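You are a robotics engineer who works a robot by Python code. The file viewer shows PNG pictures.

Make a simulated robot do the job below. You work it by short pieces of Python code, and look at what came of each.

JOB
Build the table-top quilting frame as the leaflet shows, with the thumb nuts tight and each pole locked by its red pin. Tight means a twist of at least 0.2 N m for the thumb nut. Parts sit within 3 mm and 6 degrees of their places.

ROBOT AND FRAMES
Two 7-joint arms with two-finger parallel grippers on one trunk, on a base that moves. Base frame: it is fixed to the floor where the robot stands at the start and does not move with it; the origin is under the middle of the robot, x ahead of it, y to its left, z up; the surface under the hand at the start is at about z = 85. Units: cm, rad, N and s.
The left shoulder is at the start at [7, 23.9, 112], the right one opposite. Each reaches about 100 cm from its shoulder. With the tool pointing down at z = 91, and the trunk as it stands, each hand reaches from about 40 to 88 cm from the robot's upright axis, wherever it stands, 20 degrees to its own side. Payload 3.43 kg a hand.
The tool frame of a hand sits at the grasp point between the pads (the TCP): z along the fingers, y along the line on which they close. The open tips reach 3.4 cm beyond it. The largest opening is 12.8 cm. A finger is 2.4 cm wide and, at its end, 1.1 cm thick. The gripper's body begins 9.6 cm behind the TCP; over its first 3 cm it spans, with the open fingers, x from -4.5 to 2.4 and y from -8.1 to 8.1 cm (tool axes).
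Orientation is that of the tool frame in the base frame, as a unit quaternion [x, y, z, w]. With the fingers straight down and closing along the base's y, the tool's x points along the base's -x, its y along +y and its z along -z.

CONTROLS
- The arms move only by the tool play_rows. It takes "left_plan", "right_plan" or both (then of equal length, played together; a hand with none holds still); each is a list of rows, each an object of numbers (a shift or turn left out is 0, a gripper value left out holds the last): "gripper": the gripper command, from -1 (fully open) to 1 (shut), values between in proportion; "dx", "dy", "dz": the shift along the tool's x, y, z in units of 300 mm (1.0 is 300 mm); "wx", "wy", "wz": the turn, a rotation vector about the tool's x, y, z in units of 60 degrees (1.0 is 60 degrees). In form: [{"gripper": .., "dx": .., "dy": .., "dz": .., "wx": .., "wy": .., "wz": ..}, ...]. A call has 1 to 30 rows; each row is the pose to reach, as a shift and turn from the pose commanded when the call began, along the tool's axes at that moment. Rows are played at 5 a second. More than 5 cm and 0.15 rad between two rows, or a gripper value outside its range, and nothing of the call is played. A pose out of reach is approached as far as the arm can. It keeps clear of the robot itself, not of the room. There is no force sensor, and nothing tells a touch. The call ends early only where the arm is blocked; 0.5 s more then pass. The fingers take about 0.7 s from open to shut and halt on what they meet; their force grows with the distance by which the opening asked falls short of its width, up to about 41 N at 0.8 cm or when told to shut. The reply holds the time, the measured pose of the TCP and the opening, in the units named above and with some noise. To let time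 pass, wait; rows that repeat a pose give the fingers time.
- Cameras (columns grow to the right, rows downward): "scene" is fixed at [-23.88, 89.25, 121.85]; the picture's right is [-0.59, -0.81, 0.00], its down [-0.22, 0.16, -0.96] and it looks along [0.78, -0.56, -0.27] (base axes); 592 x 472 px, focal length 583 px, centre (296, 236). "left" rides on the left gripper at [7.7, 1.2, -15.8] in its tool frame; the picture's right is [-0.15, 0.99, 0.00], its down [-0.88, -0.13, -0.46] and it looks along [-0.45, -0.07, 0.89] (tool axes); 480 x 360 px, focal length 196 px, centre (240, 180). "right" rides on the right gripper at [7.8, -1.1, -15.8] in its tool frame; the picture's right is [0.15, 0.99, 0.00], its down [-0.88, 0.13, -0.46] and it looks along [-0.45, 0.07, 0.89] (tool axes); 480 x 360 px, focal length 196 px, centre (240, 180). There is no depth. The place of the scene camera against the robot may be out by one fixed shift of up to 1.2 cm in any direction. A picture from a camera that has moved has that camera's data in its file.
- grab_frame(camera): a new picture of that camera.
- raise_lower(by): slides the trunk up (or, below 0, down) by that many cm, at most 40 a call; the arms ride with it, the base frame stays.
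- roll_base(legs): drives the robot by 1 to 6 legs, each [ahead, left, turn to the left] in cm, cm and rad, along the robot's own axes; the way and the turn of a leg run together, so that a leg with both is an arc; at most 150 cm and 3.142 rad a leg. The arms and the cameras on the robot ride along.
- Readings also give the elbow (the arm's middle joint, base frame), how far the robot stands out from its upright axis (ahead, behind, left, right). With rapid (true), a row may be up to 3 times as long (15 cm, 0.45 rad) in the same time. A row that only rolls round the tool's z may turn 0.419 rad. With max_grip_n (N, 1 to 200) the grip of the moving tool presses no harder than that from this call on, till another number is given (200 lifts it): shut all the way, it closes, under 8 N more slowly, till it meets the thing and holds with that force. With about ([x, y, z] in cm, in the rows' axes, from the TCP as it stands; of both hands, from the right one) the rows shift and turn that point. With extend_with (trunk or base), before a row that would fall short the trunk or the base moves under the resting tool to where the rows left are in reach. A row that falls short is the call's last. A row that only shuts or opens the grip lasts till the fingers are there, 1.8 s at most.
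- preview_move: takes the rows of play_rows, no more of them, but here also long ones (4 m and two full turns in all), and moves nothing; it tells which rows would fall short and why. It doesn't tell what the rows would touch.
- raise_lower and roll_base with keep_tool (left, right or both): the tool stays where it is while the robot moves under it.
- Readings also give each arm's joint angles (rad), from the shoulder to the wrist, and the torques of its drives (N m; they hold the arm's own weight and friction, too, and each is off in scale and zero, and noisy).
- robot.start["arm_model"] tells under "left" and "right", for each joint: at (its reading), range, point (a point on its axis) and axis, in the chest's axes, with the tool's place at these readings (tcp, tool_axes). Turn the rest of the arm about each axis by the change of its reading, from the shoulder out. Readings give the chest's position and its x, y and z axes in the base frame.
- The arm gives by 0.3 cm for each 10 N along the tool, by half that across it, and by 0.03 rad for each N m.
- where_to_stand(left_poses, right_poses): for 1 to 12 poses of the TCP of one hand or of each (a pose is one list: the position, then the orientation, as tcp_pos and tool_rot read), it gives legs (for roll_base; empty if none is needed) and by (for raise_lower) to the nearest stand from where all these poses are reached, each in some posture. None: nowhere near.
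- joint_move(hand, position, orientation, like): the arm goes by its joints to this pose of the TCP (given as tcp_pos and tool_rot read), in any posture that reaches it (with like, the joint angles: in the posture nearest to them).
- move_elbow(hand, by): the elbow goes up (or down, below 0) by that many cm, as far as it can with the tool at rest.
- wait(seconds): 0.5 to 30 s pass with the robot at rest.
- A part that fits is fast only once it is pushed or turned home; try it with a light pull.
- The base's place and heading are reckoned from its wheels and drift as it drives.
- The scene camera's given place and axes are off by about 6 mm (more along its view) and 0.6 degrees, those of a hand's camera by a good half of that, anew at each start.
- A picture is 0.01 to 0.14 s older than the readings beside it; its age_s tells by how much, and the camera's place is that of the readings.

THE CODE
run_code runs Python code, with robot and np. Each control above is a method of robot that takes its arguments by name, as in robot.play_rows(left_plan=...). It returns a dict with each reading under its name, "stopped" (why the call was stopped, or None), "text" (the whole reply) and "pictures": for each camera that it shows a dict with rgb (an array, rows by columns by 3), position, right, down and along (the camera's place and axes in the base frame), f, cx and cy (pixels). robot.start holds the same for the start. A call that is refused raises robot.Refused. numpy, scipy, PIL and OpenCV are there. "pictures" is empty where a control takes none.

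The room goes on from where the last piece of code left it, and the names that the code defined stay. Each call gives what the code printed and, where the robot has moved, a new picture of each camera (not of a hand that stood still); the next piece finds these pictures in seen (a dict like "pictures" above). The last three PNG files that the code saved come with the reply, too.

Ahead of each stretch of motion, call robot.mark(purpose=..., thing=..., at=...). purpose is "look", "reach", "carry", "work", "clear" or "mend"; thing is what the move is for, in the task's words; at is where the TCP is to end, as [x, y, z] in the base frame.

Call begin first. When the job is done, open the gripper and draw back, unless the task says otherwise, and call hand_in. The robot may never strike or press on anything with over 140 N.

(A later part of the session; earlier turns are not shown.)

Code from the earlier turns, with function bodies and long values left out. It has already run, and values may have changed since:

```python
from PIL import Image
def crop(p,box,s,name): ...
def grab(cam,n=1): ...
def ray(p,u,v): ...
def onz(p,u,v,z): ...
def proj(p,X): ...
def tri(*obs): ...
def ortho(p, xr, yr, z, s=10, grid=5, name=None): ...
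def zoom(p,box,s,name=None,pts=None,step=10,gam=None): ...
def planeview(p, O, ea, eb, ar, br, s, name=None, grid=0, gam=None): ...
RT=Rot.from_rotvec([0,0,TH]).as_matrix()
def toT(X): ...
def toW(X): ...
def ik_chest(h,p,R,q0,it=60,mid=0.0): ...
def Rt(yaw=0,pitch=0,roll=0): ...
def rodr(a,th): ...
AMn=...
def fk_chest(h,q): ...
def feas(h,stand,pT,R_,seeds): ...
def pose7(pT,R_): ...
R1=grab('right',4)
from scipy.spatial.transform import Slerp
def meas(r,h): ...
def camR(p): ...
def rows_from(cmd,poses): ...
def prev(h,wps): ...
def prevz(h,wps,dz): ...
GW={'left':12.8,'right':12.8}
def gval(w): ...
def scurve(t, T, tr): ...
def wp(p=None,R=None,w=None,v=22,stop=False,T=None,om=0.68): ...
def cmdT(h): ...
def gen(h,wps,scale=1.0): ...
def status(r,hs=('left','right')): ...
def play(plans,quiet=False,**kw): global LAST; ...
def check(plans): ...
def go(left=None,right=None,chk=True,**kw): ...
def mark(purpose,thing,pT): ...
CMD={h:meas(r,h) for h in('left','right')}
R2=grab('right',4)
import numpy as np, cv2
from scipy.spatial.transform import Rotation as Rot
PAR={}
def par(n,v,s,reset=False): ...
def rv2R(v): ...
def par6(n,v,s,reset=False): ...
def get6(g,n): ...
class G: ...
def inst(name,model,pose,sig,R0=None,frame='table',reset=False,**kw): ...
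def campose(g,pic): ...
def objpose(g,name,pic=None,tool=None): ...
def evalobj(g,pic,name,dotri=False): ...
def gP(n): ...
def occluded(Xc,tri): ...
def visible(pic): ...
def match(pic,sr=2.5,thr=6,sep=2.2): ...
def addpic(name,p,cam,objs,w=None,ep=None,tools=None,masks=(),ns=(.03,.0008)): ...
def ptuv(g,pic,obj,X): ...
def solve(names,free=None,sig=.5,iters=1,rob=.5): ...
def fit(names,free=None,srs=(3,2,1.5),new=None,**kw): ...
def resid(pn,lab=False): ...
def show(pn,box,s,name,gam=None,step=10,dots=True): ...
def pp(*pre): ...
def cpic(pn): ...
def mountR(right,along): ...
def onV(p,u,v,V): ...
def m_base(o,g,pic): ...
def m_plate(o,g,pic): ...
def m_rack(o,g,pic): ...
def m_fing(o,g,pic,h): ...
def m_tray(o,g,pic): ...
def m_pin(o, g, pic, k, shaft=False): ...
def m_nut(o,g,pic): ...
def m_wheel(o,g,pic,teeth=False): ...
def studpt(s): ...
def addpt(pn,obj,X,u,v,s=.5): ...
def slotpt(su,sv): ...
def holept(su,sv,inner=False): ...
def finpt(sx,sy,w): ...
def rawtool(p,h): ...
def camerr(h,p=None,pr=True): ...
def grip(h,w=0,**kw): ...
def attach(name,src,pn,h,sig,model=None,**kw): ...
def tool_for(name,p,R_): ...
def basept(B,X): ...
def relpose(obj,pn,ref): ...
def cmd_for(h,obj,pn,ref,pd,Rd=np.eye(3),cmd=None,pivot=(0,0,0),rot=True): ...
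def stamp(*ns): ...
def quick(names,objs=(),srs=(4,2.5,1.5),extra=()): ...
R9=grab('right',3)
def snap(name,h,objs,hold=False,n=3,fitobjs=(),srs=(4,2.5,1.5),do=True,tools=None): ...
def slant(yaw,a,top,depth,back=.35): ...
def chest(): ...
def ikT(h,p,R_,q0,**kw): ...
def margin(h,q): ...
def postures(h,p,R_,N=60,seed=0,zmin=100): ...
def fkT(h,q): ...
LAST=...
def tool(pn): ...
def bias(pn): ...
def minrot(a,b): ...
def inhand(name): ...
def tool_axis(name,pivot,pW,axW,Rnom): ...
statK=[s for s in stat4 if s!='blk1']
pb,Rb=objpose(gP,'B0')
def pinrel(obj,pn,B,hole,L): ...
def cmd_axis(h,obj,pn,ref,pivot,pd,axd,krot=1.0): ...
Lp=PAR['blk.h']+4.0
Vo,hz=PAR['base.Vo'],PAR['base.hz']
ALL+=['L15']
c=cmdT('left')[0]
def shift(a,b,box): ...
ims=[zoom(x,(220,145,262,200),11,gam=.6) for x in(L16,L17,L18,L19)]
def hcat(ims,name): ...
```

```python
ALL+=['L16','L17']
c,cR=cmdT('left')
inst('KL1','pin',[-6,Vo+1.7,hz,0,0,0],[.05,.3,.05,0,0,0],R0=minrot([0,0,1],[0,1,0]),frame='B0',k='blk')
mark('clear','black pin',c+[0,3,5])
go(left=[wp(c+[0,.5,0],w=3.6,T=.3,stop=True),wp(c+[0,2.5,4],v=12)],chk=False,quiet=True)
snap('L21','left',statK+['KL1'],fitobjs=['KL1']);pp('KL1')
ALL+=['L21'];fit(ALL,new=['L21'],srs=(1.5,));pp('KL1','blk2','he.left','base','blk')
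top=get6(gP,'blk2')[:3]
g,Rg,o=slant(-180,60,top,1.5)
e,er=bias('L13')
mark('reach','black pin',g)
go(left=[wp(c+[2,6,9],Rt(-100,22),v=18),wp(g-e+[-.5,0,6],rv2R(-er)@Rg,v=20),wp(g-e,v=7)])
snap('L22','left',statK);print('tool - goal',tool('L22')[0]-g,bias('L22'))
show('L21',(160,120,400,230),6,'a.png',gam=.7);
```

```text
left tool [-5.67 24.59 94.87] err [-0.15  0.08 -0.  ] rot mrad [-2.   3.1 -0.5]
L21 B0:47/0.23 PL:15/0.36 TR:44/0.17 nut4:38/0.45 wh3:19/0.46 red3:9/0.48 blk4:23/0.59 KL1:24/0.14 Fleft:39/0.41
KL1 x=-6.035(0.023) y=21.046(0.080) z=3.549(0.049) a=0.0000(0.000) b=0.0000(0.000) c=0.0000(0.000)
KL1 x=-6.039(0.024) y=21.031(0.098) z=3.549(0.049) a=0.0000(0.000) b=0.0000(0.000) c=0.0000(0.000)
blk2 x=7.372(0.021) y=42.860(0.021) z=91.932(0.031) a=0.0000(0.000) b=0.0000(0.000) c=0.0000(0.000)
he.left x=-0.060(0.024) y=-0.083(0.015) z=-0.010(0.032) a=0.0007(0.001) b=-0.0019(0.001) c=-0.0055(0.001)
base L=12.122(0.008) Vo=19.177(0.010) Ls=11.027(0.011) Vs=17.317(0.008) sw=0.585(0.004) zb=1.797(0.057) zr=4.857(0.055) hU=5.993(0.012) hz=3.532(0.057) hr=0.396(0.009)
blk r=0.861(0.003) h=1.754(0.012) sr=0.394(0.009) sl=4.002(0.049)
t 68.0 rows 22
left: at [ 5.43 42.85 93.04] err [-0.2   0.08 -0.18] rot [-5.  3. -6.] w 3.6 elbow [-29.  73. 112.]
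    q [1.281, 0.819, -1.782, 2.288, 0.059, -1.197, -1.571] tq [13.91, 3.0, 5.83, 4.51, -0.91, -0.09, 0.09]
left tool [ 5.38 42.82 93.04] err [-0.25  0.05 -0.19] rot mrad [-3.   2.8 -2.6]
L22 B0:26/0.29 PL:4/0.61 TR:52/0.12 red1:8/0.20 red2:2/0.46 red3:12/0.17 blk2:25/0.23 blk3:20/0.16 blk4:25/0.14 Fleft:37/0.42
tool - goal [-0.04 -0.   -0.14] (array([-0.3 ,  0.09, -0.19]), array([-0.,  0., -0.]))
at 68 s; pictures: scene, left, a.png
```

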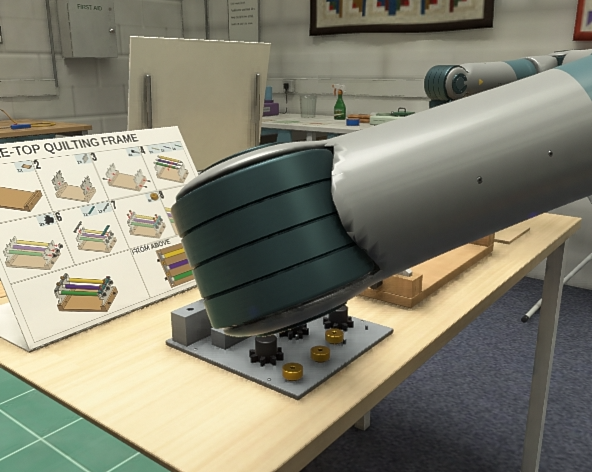

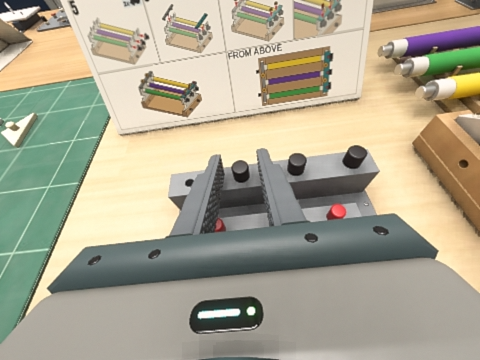

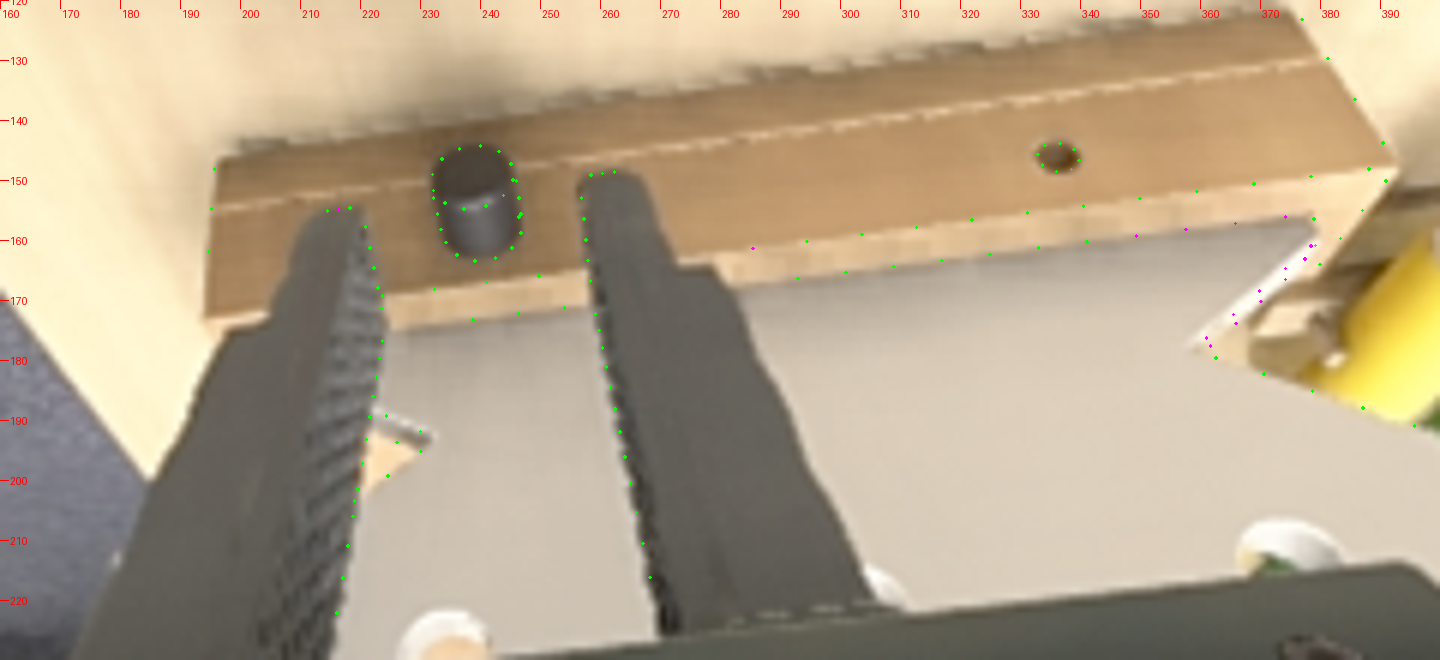

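```python
ALL+=['L22']
grip('left',0)
attach('K2','blk2','L22','left',[.05,.03,.05,.008,.02,.008],shaft=True);par('K2.y',0,.03,True);print(get6(gP,'K2'))
statK=[s for s in statK if s!='blk2']+['KL1']
pb,Rb=objpose(gP,'B0');Vo,hz=PAR['base.Vo'],PAR['base.hz'];Lp=PAR['blk.h']+4.0
tp,tR=tool_axis('K2',[0,0,-Lp],basept('B0',[6,Vo+1.0,hz]),Rb[:,1],Rt(-90,30));print(tp)
e,er=bias('L14');c=cmdT('left')[0]
mark('carry','black pin',tp-[0,5,0])
go(left=[wp(c+[0,0,6.5],v=9),wp(tp-e+[0,1.2,9],tR,v=20),wp(tp-e,v=8)])
snap('L23','left',statK+['K2'],True,fitobjs=['K2']);pp('K2','n.L23')
pinrel('K2','L23','B0',[6,Vo,hz],Lp);print(bias('L23'))
show('L23',(210,140,280,220),12,'a.png',gam=.7);
```

```text
t 68.6 rows 1
left: at [ 5.68 42.86 93.06] err [ 0.05  0.09 -0.16] rot [-2.  4. -2.] w 1.6 elbow [-28.  73. 112.]
    q [1.281, 0.817, -1.782, 2.286, 0.063, -1.197, -1.573] tq [14.66, 1.99, 6.34, 4.61, -0.79, -0.18, 0.06]
[0.07 0.   2.32 0.   0.   0.  ]
[ 6.25 27.51 90.79]
t 74.5 rows 27
left: at [ 6.24 27.44 90.76] err [-0.11 -0.1  -0.02] rot [ 1. -1. -1.] w 1.6 elbow [-18.  63. 107.]
    q [1.176, 0.463, -1.276, 1.693, 1.566, -1.309, -0.71] tq [18.05, 1.03, 7.21, 4.82, 0.55, 0.33, 0.1]
left tool [ 6.11 27.4  91.02] err [-0.24 -0.14  0.24] rot mrad [-0.6  0.5 -0.7]
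L23 B0:44/0.22 PL:4/0.79 TR:57/0.21 nut3:5/0.33 nut4:40/0.24 wh2:15/0.66 wh3:24/0.15 red2:7/0.27 red3:20/0.47 blk3:19/0.62 blk4:20/0.32 KL1:23/0.24 K2:29/0.28
K2 x=0.071(0.035) y=0.013(0.020) z=2.322(0.047) a=-0.0016(0.008) b=0.0088(0.013) c=-0.0028(0.007)
n.L23 x=-0.010(0.007) y=0.004(0.008) z=-0.155(0.013) a=0.0005(0.001) b=-0.0003(0.001) c=-0.0014(0.001)
tip-hole [-0.13  0.89  0.02] axis [  -1. 1000.    9.]
(array([-0.25, -0.14,  0.08]), array([-0.,  0., -0.]))
at 74 s; pictures: scene, left, a.png
```

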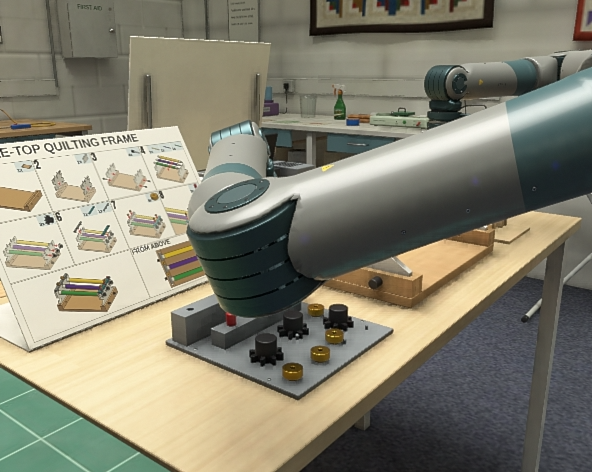

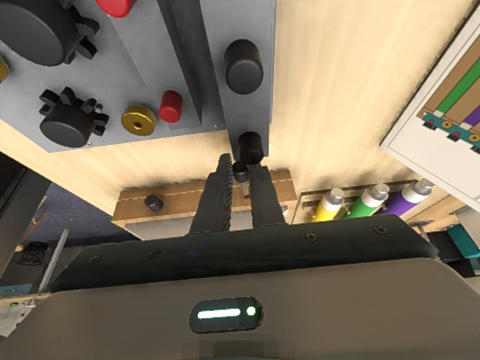

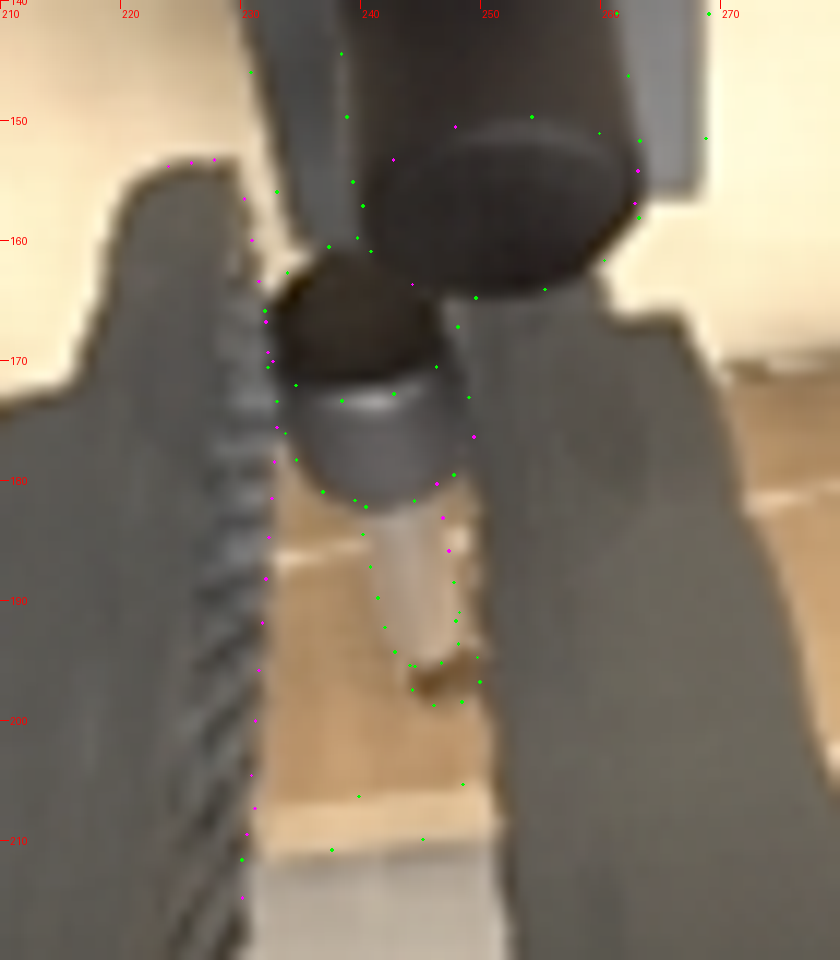

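```python
def push_pin(h,obj,pn,su,sv,objs,tag,seat=4.1):
    hole=np.array([su*6,sv*PAR['base.Vo'],PAR['base.hz']]);ax=np.array([0,sv,0.])
    p1,R1_=cmd_axis(h,obj,pn,'B0',[0,0,-Lp],hole+ax*.35,ax,0)
    p2,_=cmd_axis(h,obj,pn,'B0',[0,0,-Lp],hole-ax*.6,ax,0)
    mark('work','black pin',p2-ax*3.5)
    go(**{h:[wp(p1,R1_,v=2.5,T=.3),wp(p2,v=2)]})
    snap(tag+'a',h,objs+[obj],True);d=pinrel(obj,tag+'a','B0',hole,Lp);print(bias(tag+'a'))
    if d[1]*sv>-.45: print('NOT ENTERED');return False
    p2,_=cmd_axis(h,obj,tag+'a','B0',[0,0,-Lp],hole-ax*(seat-.3),ax,0)
    p3,_=cmd_axis(h,obj,tag+'a','B0',[0,0,-Lp],hole-ax*(seat+.35),ax,0)
    go(**{h:[wp(p2,v=3),wp(p3,v=1.5)]})
    snap(tag+'b',h,objs+[obj],True);d=pinrel(obj,tag+'b','B0',hole,Lp);print(bias(tag+'b'))
    return True
PAR['K2.b']*=.5;ALL+=['L23']
push_pin('left','K2','L23',1,1,statK,'L24')
show('L24b',(100,120,340,230),6,'a.png',gam=.7);
```

```text
t 75.9 rows 6
left: at [ 6.46 26.05 90.72] err [-0.04 -0.   -0.01] rot [ 2.  1. -0.] w 1.6 elbow [-17.  62. 108.]
    q [1.185, 0.438, -1.295, 1.684, 1.56, -1.295, -0.693] tq [18.46, 0.03, 7.6, 3.99, 0.62, 0.33, 0.04]
left tool [ 6.25 26.02 90.9 ] err [-0.25 -0.03  0.17] rot mrad [ 1.5  0.2 -3.7]
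L24a B0:43/0.16 PL:6/0.56 TR:50/0.26 nut4:40/0.38 wh2:8/0.74 wh3:25/0.25 red3:23/0.57 blk3:15/0.79 blk4:20/0.27 KL1:23/0.35 K2:26/0.27
tip-hole [ 0.05 -0.51 -0.04] axis [   1. 1000.    6.]
(array([-0.19, -0.04,  0.05]), array([ 0.,  0., -0.]))
t 78.1 rows 10
left: at [ 6.38 22.47 90.73] err [-0.1   0.37 -0.05] rot [10.  1. -1.] w 1.6 elbow [-16.  59. 107.]
    q [1.189, 0.372, -1.309, 1.686, 1.52, -1.293, -0.62] tq [18.99, -6.71, 8.53, 6.0, 1.6, 2.17, 0.14]
left tool [ 6.19 22.39 90.83] err [-0.29  0.29  0.05] rot mrad [8.  2.5 0.1]
L24b B0:44/0.09 PL:13/0.49 TR:36/0.14 nut4:37/0.36 wh3:10/0.46 red3:14/0.70 blk4:21/0.78 KL1:23/0.49 K2:20/0.33
tip-hole [-0.06 -4.05 -0.08] axis [  -2. 1000.   12.]
(array([-0.26,  0.34,  0.02]), array([ 0.01,  0.  , -0.  ]))
at 78 s; pictures: scene, left, a.png
```

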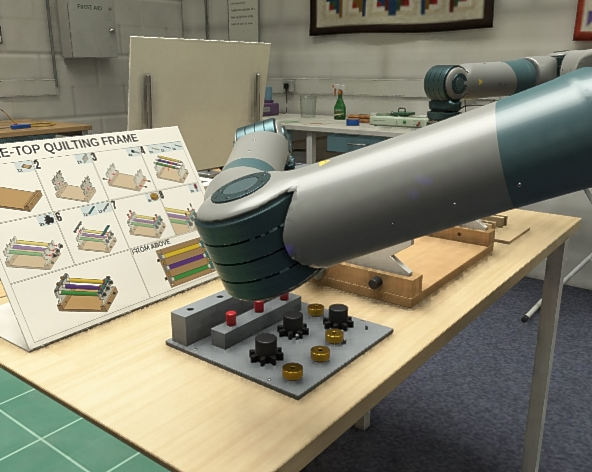

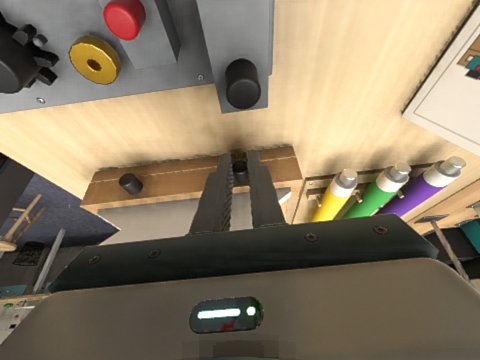

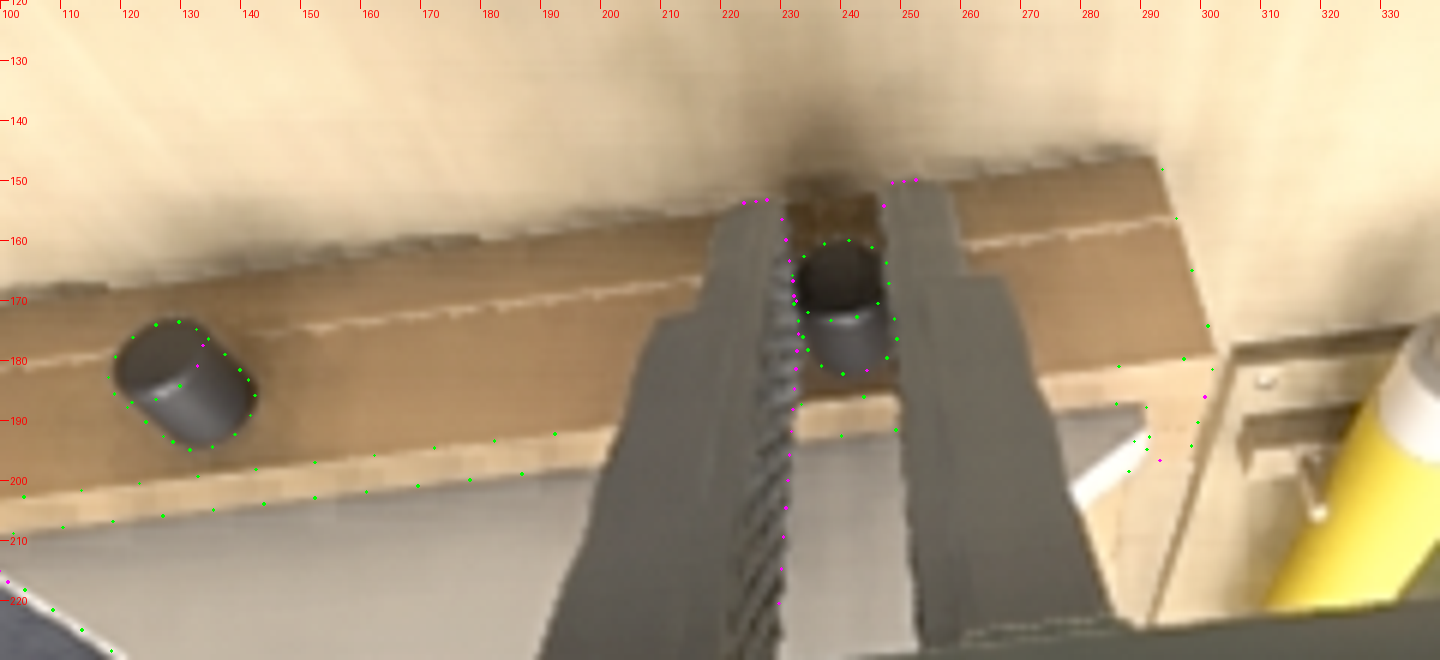

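```python
BOX={'table':([-20,-66,80],[60,140,85]),'PL':([-10.8,17.1,85],[11.4,18.4,100.1]),'PLstud':([-3.9,17.4,100],[4.5,18.1,102.3]),'PR':([-10.5,-17.5,85],[11.7,-16.2,100.1]),'PRstud':([-3.6,-17.2,100],[4.8,-16.5,102.3]),
 'base':([-11.8,-18.8,85],[12.7,19.7,90]),'holder':([5.7,29,85],[8.8,51,90.1]),'reds':([.9,31.5,85],[3.6,48.5,89.9]),'wheels':([-9.2,30.4,85],[-.6,49.4,88.8]),'rack':([-8.2,-40.2,85],[1,-28,88.3]),
 'poles':([17,-22,85],[33,18,90.2]),'caps':([10.5,-38.5,85],[33.5,-28.5,89.8]),'leaf1':([22.8,21.3,85],[40,65,93]),'leaf2':([27,21.3,93],[40,65,102]),'leaf3':([32,21.3,102],[40,65,112])}
def gripper_pts(w):
    P_=[]
    for x in(-4.5,2.6):
        for y in np.linspace(-8.2,8.2,7):
            for z in(-9.6,-12.5,-15.5): P_.append([x,y,z])
    for x in(5.5,8,10):
        for y in(-3,0,3):
            for z in(-14.5,-18.5): P_.append([x,y,z])
    F=[[x,s*(w/2+t),z] for x in(-1.25,1.25) for s in(1,-1) for z,T_ in[(3.4,1.1),(1.7,1.1),(0,2),(-2.5,2),(-5,2),(-8,2)] for t in(0,T_)]
    return np.array(P_),np.array(F)
def boxd(P_,b): return np.linalg.norm(np.maximum(np.maximum(np.array(b[0])-P_,P_-np.array(b[1])),0),axis=1)
def armsph(pts,p,R_):
    S=[];t=np.linspace(0,1,9)[:,None]
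    for a,b,r0,r1 in[(pts[1],pts[3],7,7),(pts[3],pts[5],6,4.8),(pts[5],p-R_[:,2]*17,5,4.5)]: S.append(np.c_[a+(b-a)*t,r0+(r1-r0)*t])
    return np.concatenate(S)
def sim(h,plan,q=None,pr=True,step=1):
    q=np.array(LAST[h+'_joint angles'] if q is None else q);best={};mm=9;S_=[]
    for i,(p,R_,w) in enumerate(plan):
        q,n,pts=ikT(h,p,R_,q);mm=min(mm,margin(h,q) if n<2e-3 else -n)
        S=armsph(pts,p,R_);Gp,F=gripper_pts(w);Gp=Gp@R_.T+p;F=F@R_.T+p;S_.append(np.r_[S,np.c_[Gp,np.zeros(len(Gp))],np.c_[F,np.zeros(len(F))]])
        for k,b in BOX.items():
            for part,d in(('arm',(boxd(S[:,:3],b)-S[:,3]).min()),('body',boxd(Gp,b).min()),('finger',boxd(F,b).min())):
                if d<best.get((part,k),(4,))[0]: best[(part,k)]=(round(d,1),i)
    if pr: print(h,len(plan),'rows; margin',round(mm,2),'q end',q,'elbow',np.round(pts[3]),{f'{a}-{b}':(float(v[0]),v[1]) for (a,b),v in best.items()})
    return q,S_
def armgap(Sa,Sb):
    n=max(len(Sa),len(Sb));o=[]
    for i in range(n):
        a=Sa[min(i,len(Sa)-1)];b=Sb[min(i,len(Sb)-1)];o.append((np.linalg.norm(a[:,None,:3]-b[None,:,:3],axis=2)-a[:,None,3]-b[None,:,3]).min())
    return round(min(o),1),int(np.argmin(o))
class virt:
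    def __init__(s,h,plan): s.h=h;s.e=plan[-1]
    def __enter__(s): s.c=CMD[s.h];s.w=GW[s.h];CMD[s.h]=(toW(s.e[0]),RT@s.e[1]);GW[s.h]=s.e[2]
    def __exit__(s,*a): CMD[s.h]=s.c;GW[s.h]=s.w
cl,_=cmdT('left');cr,_=cmdT('right')
pl=gen('left',[wp(cl+[0,.35,0],w=3.6,T=.3,stop=True),wp(cl+[0,2.5,8],v=14),wp((2,65,115),Rt(-90,20),v=22)]);ql,Sl=sim('left',pl)
for a,yaw in[(50,-180),(45,-180),(45,-170)]:
    top=get6(gP,'blk4')[:3];g,Rg,o=slant(yaw,a,top,1.5)
    pr_=gen('right',[wp(w=3.6,T=.3,stop=True),wp(cr+[0,0,12],v=18),wp((0,15,110),Rt(-120,-20),v=22),wp(g+[-.5,0,9],Rg),wp(g,v=8)]);q,Sr=sim('right',pr_);print(armgap(Sl,Sr))
    Ri=Rt(90,90-a);pi_=basept('B0',[-6,-Vo-6.8,hz])-Ri@o
    with virt('right',pr_):
        p2=gen('right',[wp(g+[0,0,7],v=9),wp((0,22,112),Rt(-200,-20)),wp((-3,-22,112),Rt(-250,25)),wp(pi_+[0,-1.2,9],Ri),wp(pi_,v=8),wp(pi_+[0,5,0]),wp(pi_+[0,0,6]),wp(pi_+[12,0,6]),wp(pi_+[12,0,0])]);sim('right',p2,q)
```

```text
left 18 rows; margin 0.1 q end [ 1.59  0.87 -1.16  1.33  1.84 -1.91 -1.28] elbow [-29.  75. 124.] {'finger-table': (2.2, 0), 'finger-PL': (1.0, 0), 'finger-base': (0.0, 0)}
right 38 rows; margin 0.09 q end [ 1.49  0.05 -1.86  1.96 -2.46  1.88  2.2 ] elbow [  5.   4. 117.] {'finger-PR': (0.0, 0), 'body-PRstud': (2.7, 0), 'finger-PRstud': (0.0, 0), 'finger-base': (2.0, 0), 'finger-PLstud': (1.8, 25), 'finger-PL': (3.7, 26), 'finger-holder': (0.3, 37), 'finger-reds': (3.0, 37)}
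(np.float64(23.2), 31)
right 38 rows; margin 0.06 q end [ 0.96  1.64 -1.38  1.72 -0.81  1.02  1.56] elbow [-23. -50. 122.] {'finger-holder': (0.6, 0), 'finger-reds': (3.3, 0), 'finger-rack': (0.9, 28), 'finger-table': (1.8, 29), 'finger-base': (0.9, 30), 'finger-PR': (2.2, 30), 'finger-caps': (0.4, 37)}
right 38 rows; margin 0.14 q end [ 1.5   0.08 -1.83  1.95 -2.38  1.82  2.17] elbow [  5.   2. 118.] {'finger-PR': (0.0, 0), 'body-PRstud': (2.7, 0), 'finger-PRstud': (0.0, 0), 'finger-base': (2.0, 0), 'finger-PLstud': (1.8, 25), 'finger-PL': (3.7, 26), 'finger-holder': (0.3, 37), 'finger-reds': (3.3, 37)}
(np.float64(23.2), 31)
right 37 rows; margin 0.07 q end [ 1.09  1.63 -1.55  1.66 -0.69  1.03  1.44] elbow [-23. -50. 122.] {'finger-holder': (0.6, 0), 'finger-reds': (3.5, 0), 'finger-rack': (0.9, 27), 'finger-table': (1.7, 36), 'finger-base': (0.7, 29), 'finger-PR': (2.0, 29), 'finger-caps': (0.3, 36)}
right 37 rows; margin 0.18 q end [ 1.49  0.15 -1.82  2.03 -2.47  1.73  2.03] elbow [  6.  -1. 117.] {'finger-PR': (0.0, 0), 'body-PRstud': (2.7, 0), 'finger-PRstud': (0.0, 0), 'finger-base': (2.0, 0), 'finger-PLstud': (1.9, 25), 'finger-PL': (3.7, 25), 'body-PLstud': (2.8, 34), 'body-PL': (2.5, 36), 'finger-holder': (0.3, 36), 'finger-reds': (2.9, 36)}
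(np.float64(24.5), 30)
right 38 rows; margin 0.07 q end [ 1.06  1.63 -1.52  1.66 -0.69  1.03  1.44] elbow [-23. -50. 122.] {'body-PL': (2.5, 0), 'body-PLstud': (2.8, 0), 'finger-holder': (0.6, 0), 'finger-reds': (3.1, 0), 'finger-rack': (0.9, 28), 'finger-table': (1.7, 37), 'finger-base': (0.7, 30), 'finger-PR': (2.0, 30), 'finger-caps': (0.3, 37)}
at 78 s; pictures: none, as the robot has not moved
```

```python
zoom(R9,(20,20,180,235),5.5,'a.png',gam=1.3)
zoom(R2,(175,185,300,240),10,'b.png',gam=1.3)
zoom(R1,(45,155,115,215),12,'c.png',gam=1.3);
```

```text
at 78 s; pictures: a.png, b.png, c.png
```

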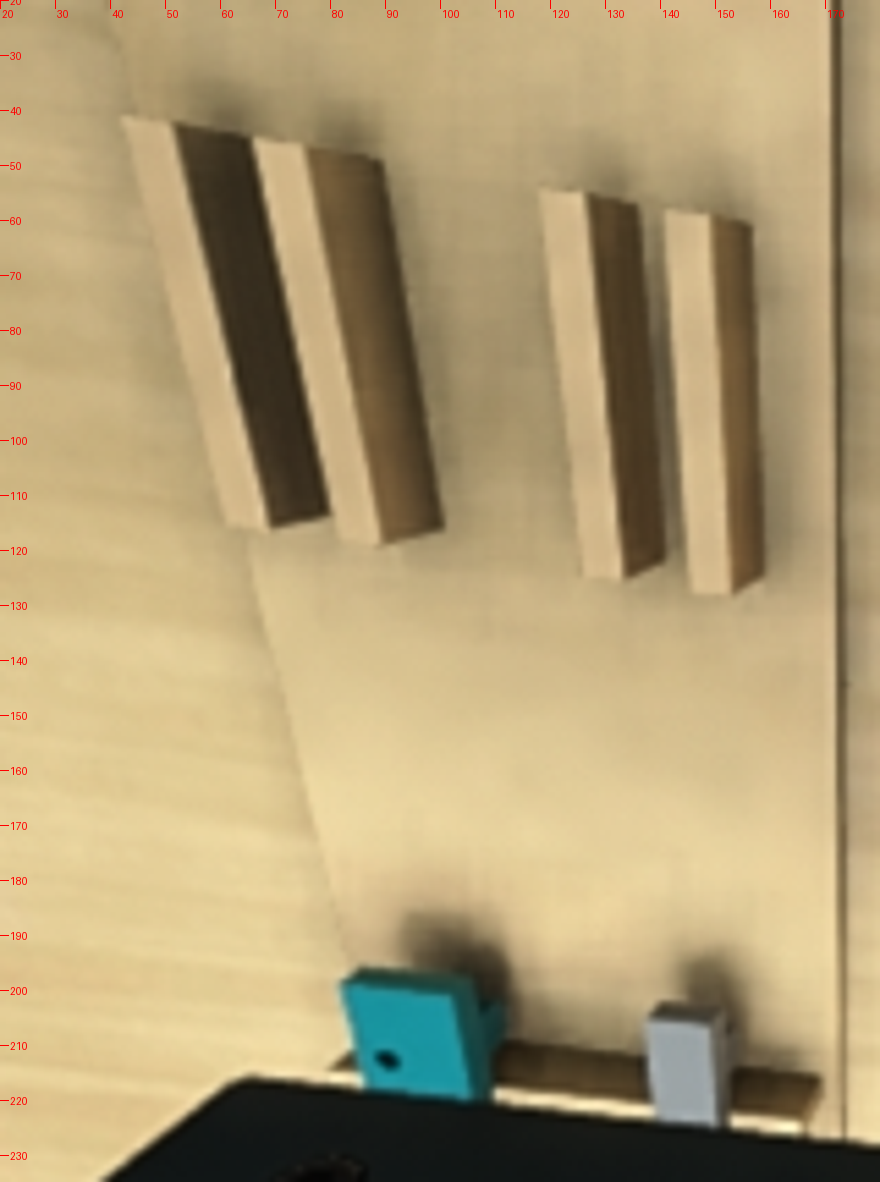

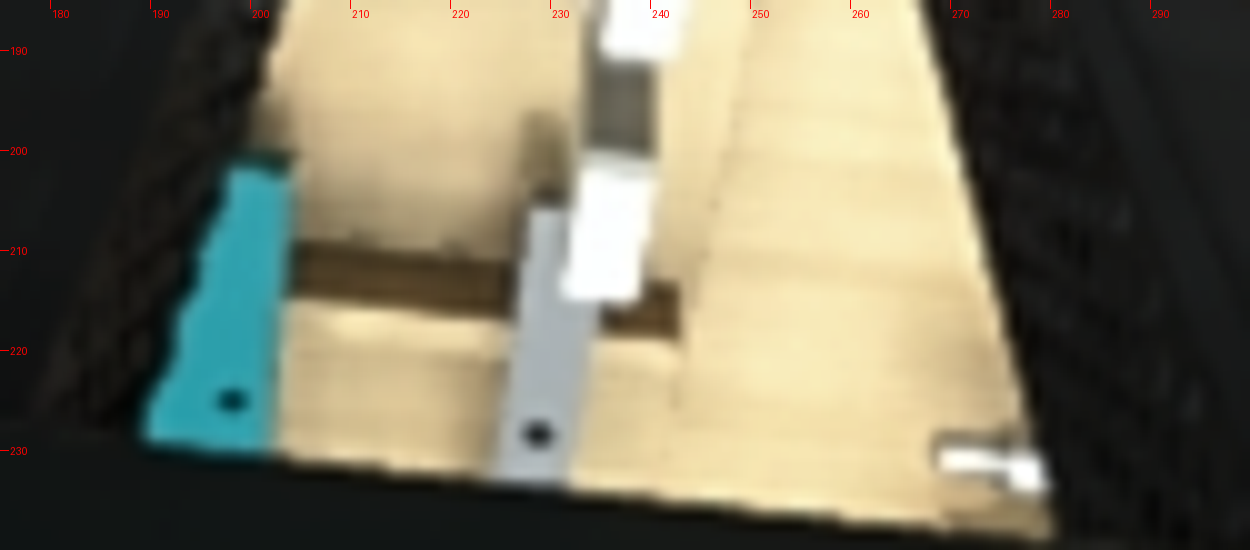

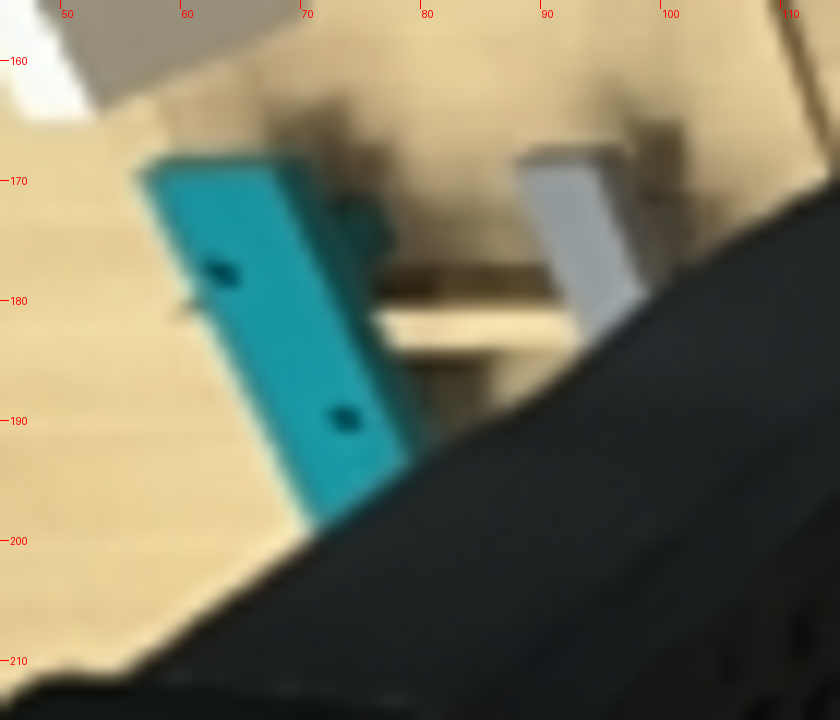

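```python
C={n:cpic(n) for n in ['R1','R2','R9','S0','L0']}
def T3(*o): X,e=tri(*[(C[n] if n in C else cpic(n),u,v) for n,u,v in o]); print(X,np.array(e).ravel()); return X
print('teal near corners');T3(('R9',81.8,198.3),('R1',56.3,169.3));T3(('R9',102,201),('R1',67.6,169.3),('R2',204.3,202))
print('teal pin hole');T3(('R9',90.4,212.5),('R1',63.4,177.7))
print('teal stud hole');T3(('R2',198.2,225),('R1',73.7,189.9),('S0',404.5,199.7))
print('grey');T3(('R9',137.3,205),('R1',87.8,168.5),('R2',228,205.7));T3(('R9',149,205.8),('R1',94.6,168.4))
print('grey hole');T3(('R2',228.8,228.3),('L0',13.2,270.3))
print(onz(C['L0'],34.8,285.3,89.4),onz(C['L0'],19,291.3,89.4),onz(C['L0'],26.5,298.5,89.4),onz(C['L0'],6,285.4,89.4),onz(C['L0'],31.5,303,89.4))
print('rack',[onz(C['R9'],*uv,88.0) for uv in[(141,58),(149,58.7),(153,128),(42,41),(69,116)]],[onz(C['R9'],*uv,85.7) for uv in[(156.5,61),(159,124.3),(170.5,100)]])
```

```text
teal near corners
[ 12.69 -39.42  88.95] [ 0.1 -0.1 -0.1  0. ]
[ 12.55 -36.2   89.19] [ 0.7 -0.2 -0.2 -0.4 -0.3  0.6]
teal pin hole
[ 15.1  -38.47  89.14] [ 0.3 -0.2 -0.2  0.1]
teal stud hole
[ 18.85 -37.18  89.08] [-0.2 -0.2  0.3 -0.1 -0.1 -0.3]
grey
[ 12.67 -31.05  89.05] [ 0.4 -0.1 -0.2  0.2 -0.  -0.1]
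[ 12.75 -29.41  88.82] [ 0.1 -0.1 -0.1  0.1]
grey hole
[ 18.79 -30.13  89.16] [ 0. -0. -0.  0.]
[ 26.2  -29.68  89.4 ] [ 26.2  -36.81  89.4 ] [ 29.8  -37.89  89.4 ] [ 22.49 -37.91  89.4 ] [ 32.2 -38.5  89.4]
rack [array([ -7.36, -29.41,  88.  ]), array([ -7.43, -28.5 ,  88.  ]), array([  0.56, -28.48,  88.  ]), array([ -7.41, -40.14,  88.  ]), array([  0.56, -39.15,  88.  ])] [array([ -7.37, -28.5 ,  85.7 ]), array([  0.53, -28.5 ,  85.7 ]), array([ -3.  , -26.82,  85.7 ])]
at 78 s; pictures: none, as the robot has not moved
```

```python
BOX['caps']=([12.5,-39.5,85],[32.8,-29.2,89.3]);BOX['rack']=([-7.5,-40.2,85],[.7,-28.4,88.1])
ALL+=['L24a']
inst('KL2','pin',[6,Vo+1.8,hz,0,0,0],[.05,.3,.05,0,0,0],R0=minrot([0,0,1],[0,1,0]),frame='B0',k='blk');statK+=['KL2']
pl=gen('left',[wp(cl+[0,.35,0],w=3.6,T=.3,stop=True),wp(cl+[0,2.5,8],v=14),wp((2,64,113),Rt(-90,10),v=22)]);ql,Sl=sim('left',pl)
top=get6(gP,'blk4')[:3];g,Rg,o=slant(-178,50,top,1.5)
pr_=gen('right',[wp(w=3.6,T=.3,stop=True),wp(cr+[0,0,12.5],v=18),wp((0,15,111),Rt(-120,-20),v=22),wp(g+[-.3,0,10],Rg),wp(g+[0,0,3],v=8)]);q,Sr=sim('right',pr_);print(armgap(Sl,Sr))
check({'left':pl,'right':pr_})
mark('reach','black pin',g)
play({'left':pl,'right':pr_})
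snap('R25','right',statK);print(bias('R25'))
ALL+=['R25'];fit(ALL,new=['R25'],srs=(2,1.5));resid('R25');pp('he.right','n.R25','blk4','KL1','KL2','fin')
show('R25',(100,60,480,240),3.8,'a.png');
```

```text
left 18 rows; margin 0.12 q end [ 1.6   0.87 -1.22  1.46  1.73 -1.88 -1.2 ] elbow [-29.  75. 124.] {'finger-table': (2.2, 0), 'finger-PL': (1.0, 0), 'finger-base': (0.0, 0)}
right 37 rows; margin 0.11 q end [ 1.54  0.07 -1.84  2.   -2.41  1.87  2.18] elbow [  5.   3. 120.] {'finger-PR': (0.0, 0), 'body-PRstud': (2.7, 0), 'finger-PRstud': (0.0, 0), 'finger-base': (2.0, 0), 'finger-PLstud': (2.8, 25), 'finger-holder': (3.3, 36)}
(np.float64(23.0), 32)
t 88.3 rows 37
left: at [  1.98  63.98 113.08] err [-0.02 -0.02  0.08] rot [-2. -1.  3.] w 3.6 elbow [-30.  75. 126.]
    q [1.684, 0.89, -1.358, 1.489, 1.789, -1.812, -1.192] tq [17.43, -2.61, 7.26, 1.28, 0.49, -0.16, 0.11]
right: at [ 5.66 31.29 96.55] err [-0.17  0.08  0.01] rot [-3.  5. -2.] w 3.59 elbow [  4.   5. 127.]
    q [1.712, 0.007, -2.012, 2.021, -2.285, 1.716, 2.354] tq [18.02, 2.23, 12.46, 1.35, -0.53, 0.69, 0.12]
right tool [ 5.54 31.41 96.46] err [-0.29  0.2  -0.08] rot mrad [-0.6  1.9 -1.5]
R25 B0:28/0.27 PL:59/0.39 TR:70/0.12 red1:25/0.14 red2:19/0.23 red3:6/0.07 blk3:9/0.24 blk4:24/0.25 KL2:17/0.26 Fright:37/0.19
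(array([-0.33,  0.05, -0.05]), array([-0.,  0., -0.]))
R25 B0:27/0.26 PL:59/0.35 TR:70/0.12 red1:25/0.14 red2:18/0.16 red3:6/0.10 blk3:9/0.22 blk4:24/0.22 KL2:18/0.19 Fright:37/0.13
he.right x=-0.493(0.022) y=0.127(0.012) z=0.635(0.033) a=-0.0026(0.001) b=0.0018(0.001) c=0.0019(0.001)
n.R25 x=-0.018(0.025) y=-0.126(0.021) z=0.022(0.023) a=-0.0014(0.001) b=0.0012(0.001) c=0.0013(0.001)
blk4 x=7.310(0.016) y=31.279(0.016) z=91.973(0.025) a=0.0000(0.000) b=0.0000(0.000) c=0.0000(0.000)
KL1 x=-6.037(0.023) y=20.962(0.049) z=3.509(0.039) a=0.0000(0.000) b=0.0000(0.000) c=0.0000(0.000)
KL2 x=6.030(0.030) y=20.999(0.050) z=3.540(0.048) a=0.0000(0.000) b=0.0000(0.000) c=0.0000(0.000)
fin x=1.262(0.018) xb=1.030(0.027) z=3.355(0.036) d=0.078(0.008) sl=0.000(0.005)
at 88 s; pictures: scene, right, left, a.png
```

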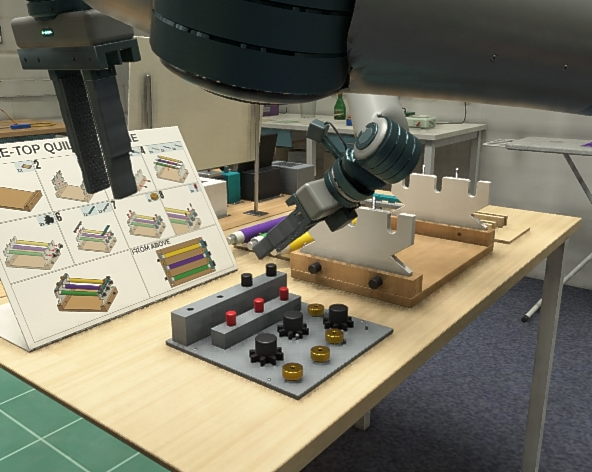

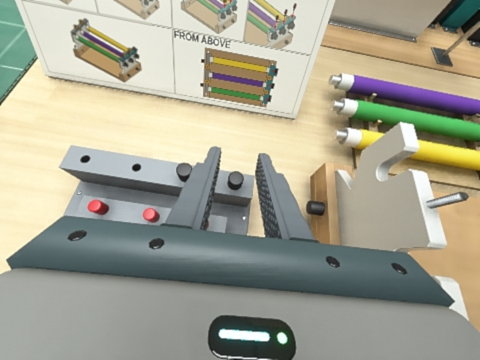

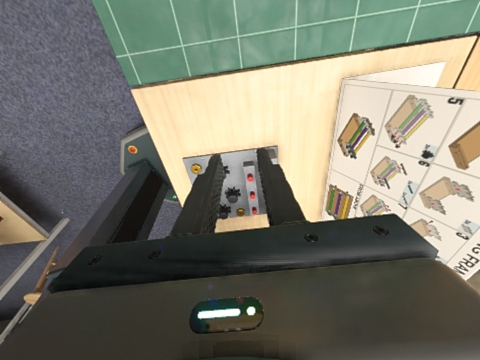

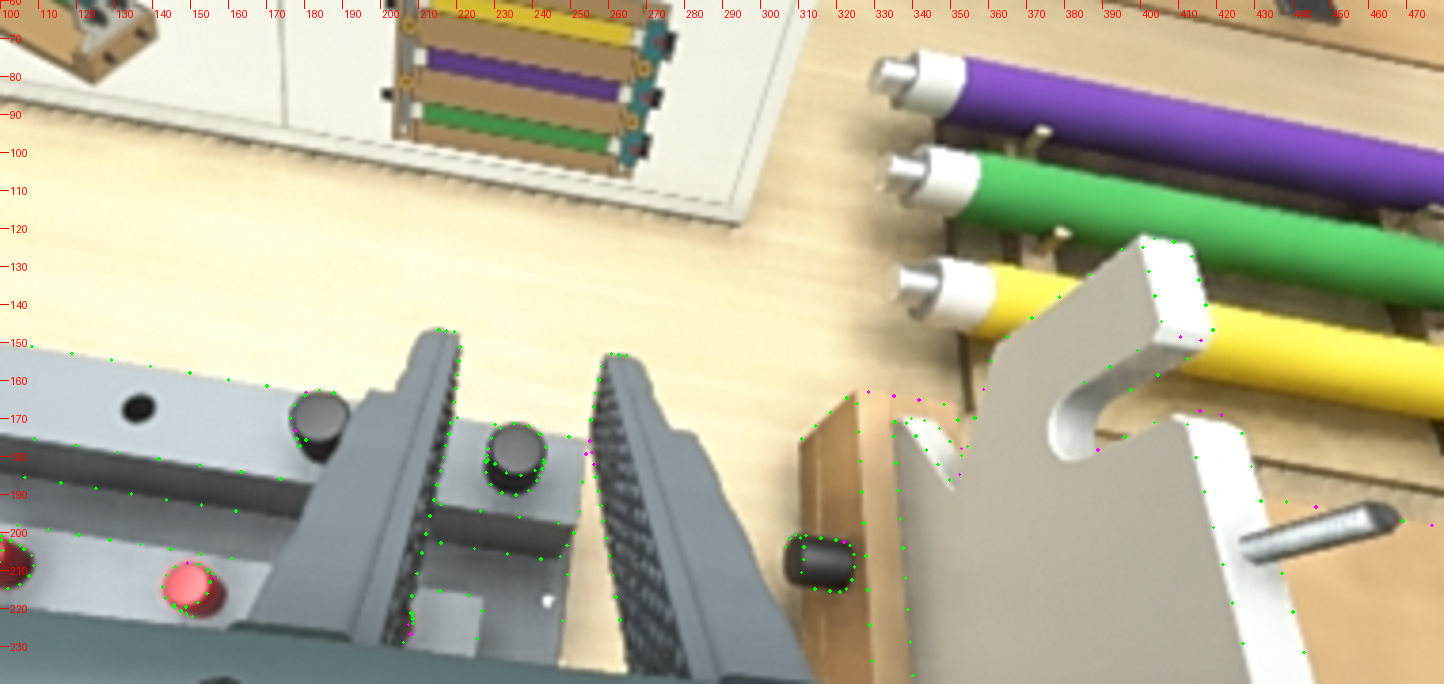

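```python
HELD={'left':np.zeros((0,3)),'right':np.zeros((0,3))}
_gp=gripper_pts
def sim(h,plan,q=None,pr=True):
    q=np.array(LAST[h+'_joint angles'] if q is None else q);best={};mm=(9,);S_=[]
    for i,(p,R_,w) in enumerate(plan):
        q,n,pts=ikT(h,p,R_,q);rg=AMn[h]['rg'];mg=np.minimum(q-rg[:,0],rg[:,1]-q);mm=min(mm,(round(float(mg.min() if n<2e-3 else -n),2),int(mg.argmin())+1,i))
        S=armsph(pts,p,R_);Gp,F=gripper_pts(w);Gp=Gp@R_.T+p;F=F@R_.T+p;S_.append(np.r_[S,np.c_[Gp,np.zeros(len(Gp))],np.c_[F,np.zeros(len(F))]])
        parts=[('arm',S[:,:3],S[:,3]),('body',Gp,0),('fing',F,0)]+([('held',HELD[h]@R_.T+p,0)] if len(HELD[h]) else [])
        for k,b in BOX.items():
            for part,X,rr in parts:
                d=(boxd(X,b)-rr).min()
                if d<best.get((part,k),(3,))[0]: best[(part,k)]=(round(d,1),i)
    if pr: print(h,len(plan),'rows; margin',mm,'q end',q,'elbow',np.round(pts[3]),{f'{a}-{b}':(float(v[0]),v[1]) for (a,b),v in best.items()})
    return q,S_
def heldpts(name,pts): p,R_=inhand(name);return np.array(pts,float)@R_.T+p
def slerp(A_,B_,s): return Slerp([0,1],Rot.from_matrix([A_,B_]))(s).as_matrix()
top=get6(gP,'blk4')[:3];g,Rg,o=slant(-178,50,top,1.5);e,er=bias('R25')
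go(right=[wp(g-e,rv2R(-er*.5)@Rg,v=6)])
snap('R26','right',statK);print('tool - goal',tool('R26')[0]-g);ALL+=['R26']
assert np.abs(tool('R26')[0]-g).max()<.2
grip('right',0)
attach('K3','blk4','R26','right',[.05,.03,.05,.008,.015,.008],shaft=True);par('K3.y',0.02,.03,True);print(get6(gP,'K3'))
statK=[s for s in statK if s!='blk4'];HELD['right']=heldpts('K3',[[0,0,-z] for z in(2,3,4,5,5.8)])
pb,Rb=objpose(gP,'B0');Vo,hz=PAR['base.Vo'],PAR['base.hz']
def pin_carry(name,su):
    tp,tR=tool_axis(name,[0,0,-Lp],basept('B0',[su*6,-Vo-1.0,hz]),-Rb[:,1],Rt(90,40));c,cR=cmdT('right');tp=tp-eR
    return tp,gen('right',[wp(c+[0,0,6],v=12),wp((3,c[1]-6,110.5),slerp(cR,tR,.2),v=24),wp((tp[0]*.6,-22,109.5),slerp(cR,tR,.85),v=24,om=.72),wp(tp+[0,-1.2,7],tR,v=22),wp(tp,v=11)])
eR=np.array([-.15,-.07,.1])
tp,plan=pin_carry('K3',-1);sim('right',plan);check({'right':plan})
```

```text
t 89.8 rows 5
right: at [ 5.92 31.15 93.71] err [-0.21 -0.01  0.07] rot [-4.  6. -2.] w 3.59 elbow [  4.   5. 125.]
    q [1.663, 0.002, -2.049, 1.995, -2.337, 1.705, 2.367] tq [17.79, 1.57, 11.95, 2.48, -0.61, 0.6, 0.29]
right tool [ 5.76 31.13 93.68] err [-0.38 -0.02  0.04] rot mrad [-3.6  4.4 -1. ]
R26 B0:27/0.39 PL:51/0.33 TR:69/0.10 red1:25/0.24 red2:24/0.24 blk3:17/0.13 blk4:24/0.14 KL2:23/0.21 Fright:36/0.15
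tool - goal [-0.03 -0.08  0.07]
t 90.5 rows 1
right: at [ 5.98 31.13 93.63] err [-0.15 -0.03 -0.01] rot [-1.  1. -0.] w 1.56 elbow [  5.   6. 125.]
    q [1.663, 0.003, -2.051, 1.995, -2.342, 1.705, 2.368] tq [18.37, 3.47, 13.05, 2.24, -0.55, 0.62, 0.25]
[-0.3   0.02  2.24  0.    0.    0.  ]
right 24 rows; margin (-0.01, 4, 11) q end [ 1.55  1.9  -1.97  2.   -0.98  1.02  1.62] elbow [-35. -52. 121.] {'held-table': (1.6, 0), 'fing-holder': (0.8, 0), 'held-holder': (0.0, 0), 'held-PLstud': (1.1, 8), 'held-PRstud': (1.1, 17), 'held-PR': (1.6, 17), 'held-base': (0.9, 23), 'fing-rack': (1.3, 23), 'fing-table': (1.8, 23)}
at 91 s; pictures: scene, right
```

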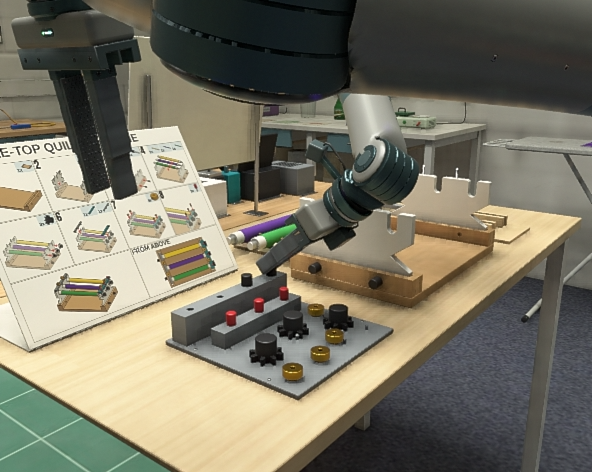

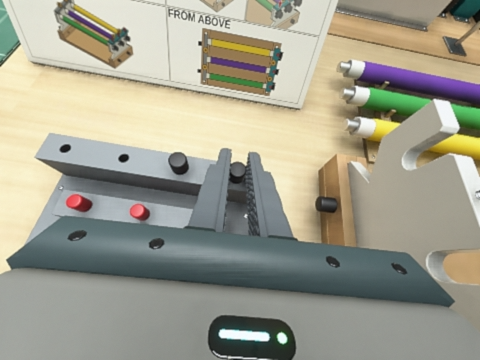

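```python
def pin_carry(name,su):
    tp,tR=tool_axis(name,[0,0,-Lp],basept('B0',[su*6,-Vo-1.0,hz]),-Rb[:,1],Rt(90,40));c,cR=cmdT('right');tp=tp-eR
    return tp,gen('right',[wp(c+[0,0,6.5],v=12),wp((9,26,112),slerp(cR,tR,.2),v=24),wp((8,-3,112),slerp(cR,tR,.55),v=24,om=.72),wp((tp[0]*.5+2,-25,110.5),slerp(cR,tR,.88),v=24,om=.72),wp(tp+[0,-1.2,7],tR,v=22),wp(tp,v=11)])
tp,plan=pin_carry('K3',-1);sim('right',plan);check({'right':plan})
mark('carry','black pin',tp+[0,5,0])
play({'right':plan})
snap('R27','right',statK+['K3','RK'],True,fitobjs=['K3']);pp('K3','n.R27')
pinrel('K3','R27','B0',[-6,-Vo,hz],Lp);print(bias('R27'))
show('R27',(200,140,280,220),12,'a.png',gam=.7);show('R27',(80,60,400,240),4.4,'b.png');
```

```text
right 26 rows; margin (0.24, 4, 11) q end [ 1.65  1.91 -2.03  2.   -1.01  1.06  1.65] elbow [-35. -52. 120.] {'held-table': (1.6, 0), 'fing-holder': (0.8, 0), 'held-holder': (0.0, 0), 'held-PR': (2.2, 25), 'held-PRstud': (2.2, 19), 'held-base': (0.9, 25), 'fing-rack': (1.3, 25), 'fing-table': (1.8, 25)}
t 96.7 rows 26
right: at [ -5.43 -27.23  90.29] err [-0.26 -0.11  0.08] rot [ 0. -2.  1.] w 1.56 elbow [-35. -52. 122.]
    q [1.508, 1.909, -1.93, 2.011, -0.967, 1.018, 1.607] tq [1.75, 2.65, 13.38, 4.02, 0.34, 0.03, 0.31]
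right tool [ -5.52 -27.21  90.31] err [-0.34 -0.08  0.11] rot mrad [ 0.9 -1.4 -0.1]
R27 B0:51/0.14 PR:9/0.27 TR:1/0.80 K3:33/0.28
K3 x=-0.311(0.032) y=0.002(0.020) z=2.241(0.047) a=0.0033(0.007) b=0.0052(0.010) c=0.0039(0.007)
n.R27 x=-0.026(0.033) y=0.001(0.041) z=-0.035(0.023) a=-0.0005(0.001) b=-0.0002(0.001) c=-0.0001(0.001)
tip-hole [-0.17 -1.   -0.05] axis [   -5. -1000.     5.]
(array([-0.37, -0.08,  0.07]), array([ 0., -0., -0.]))
at 97 s; pictures: scene, right, a.png, b.png
```

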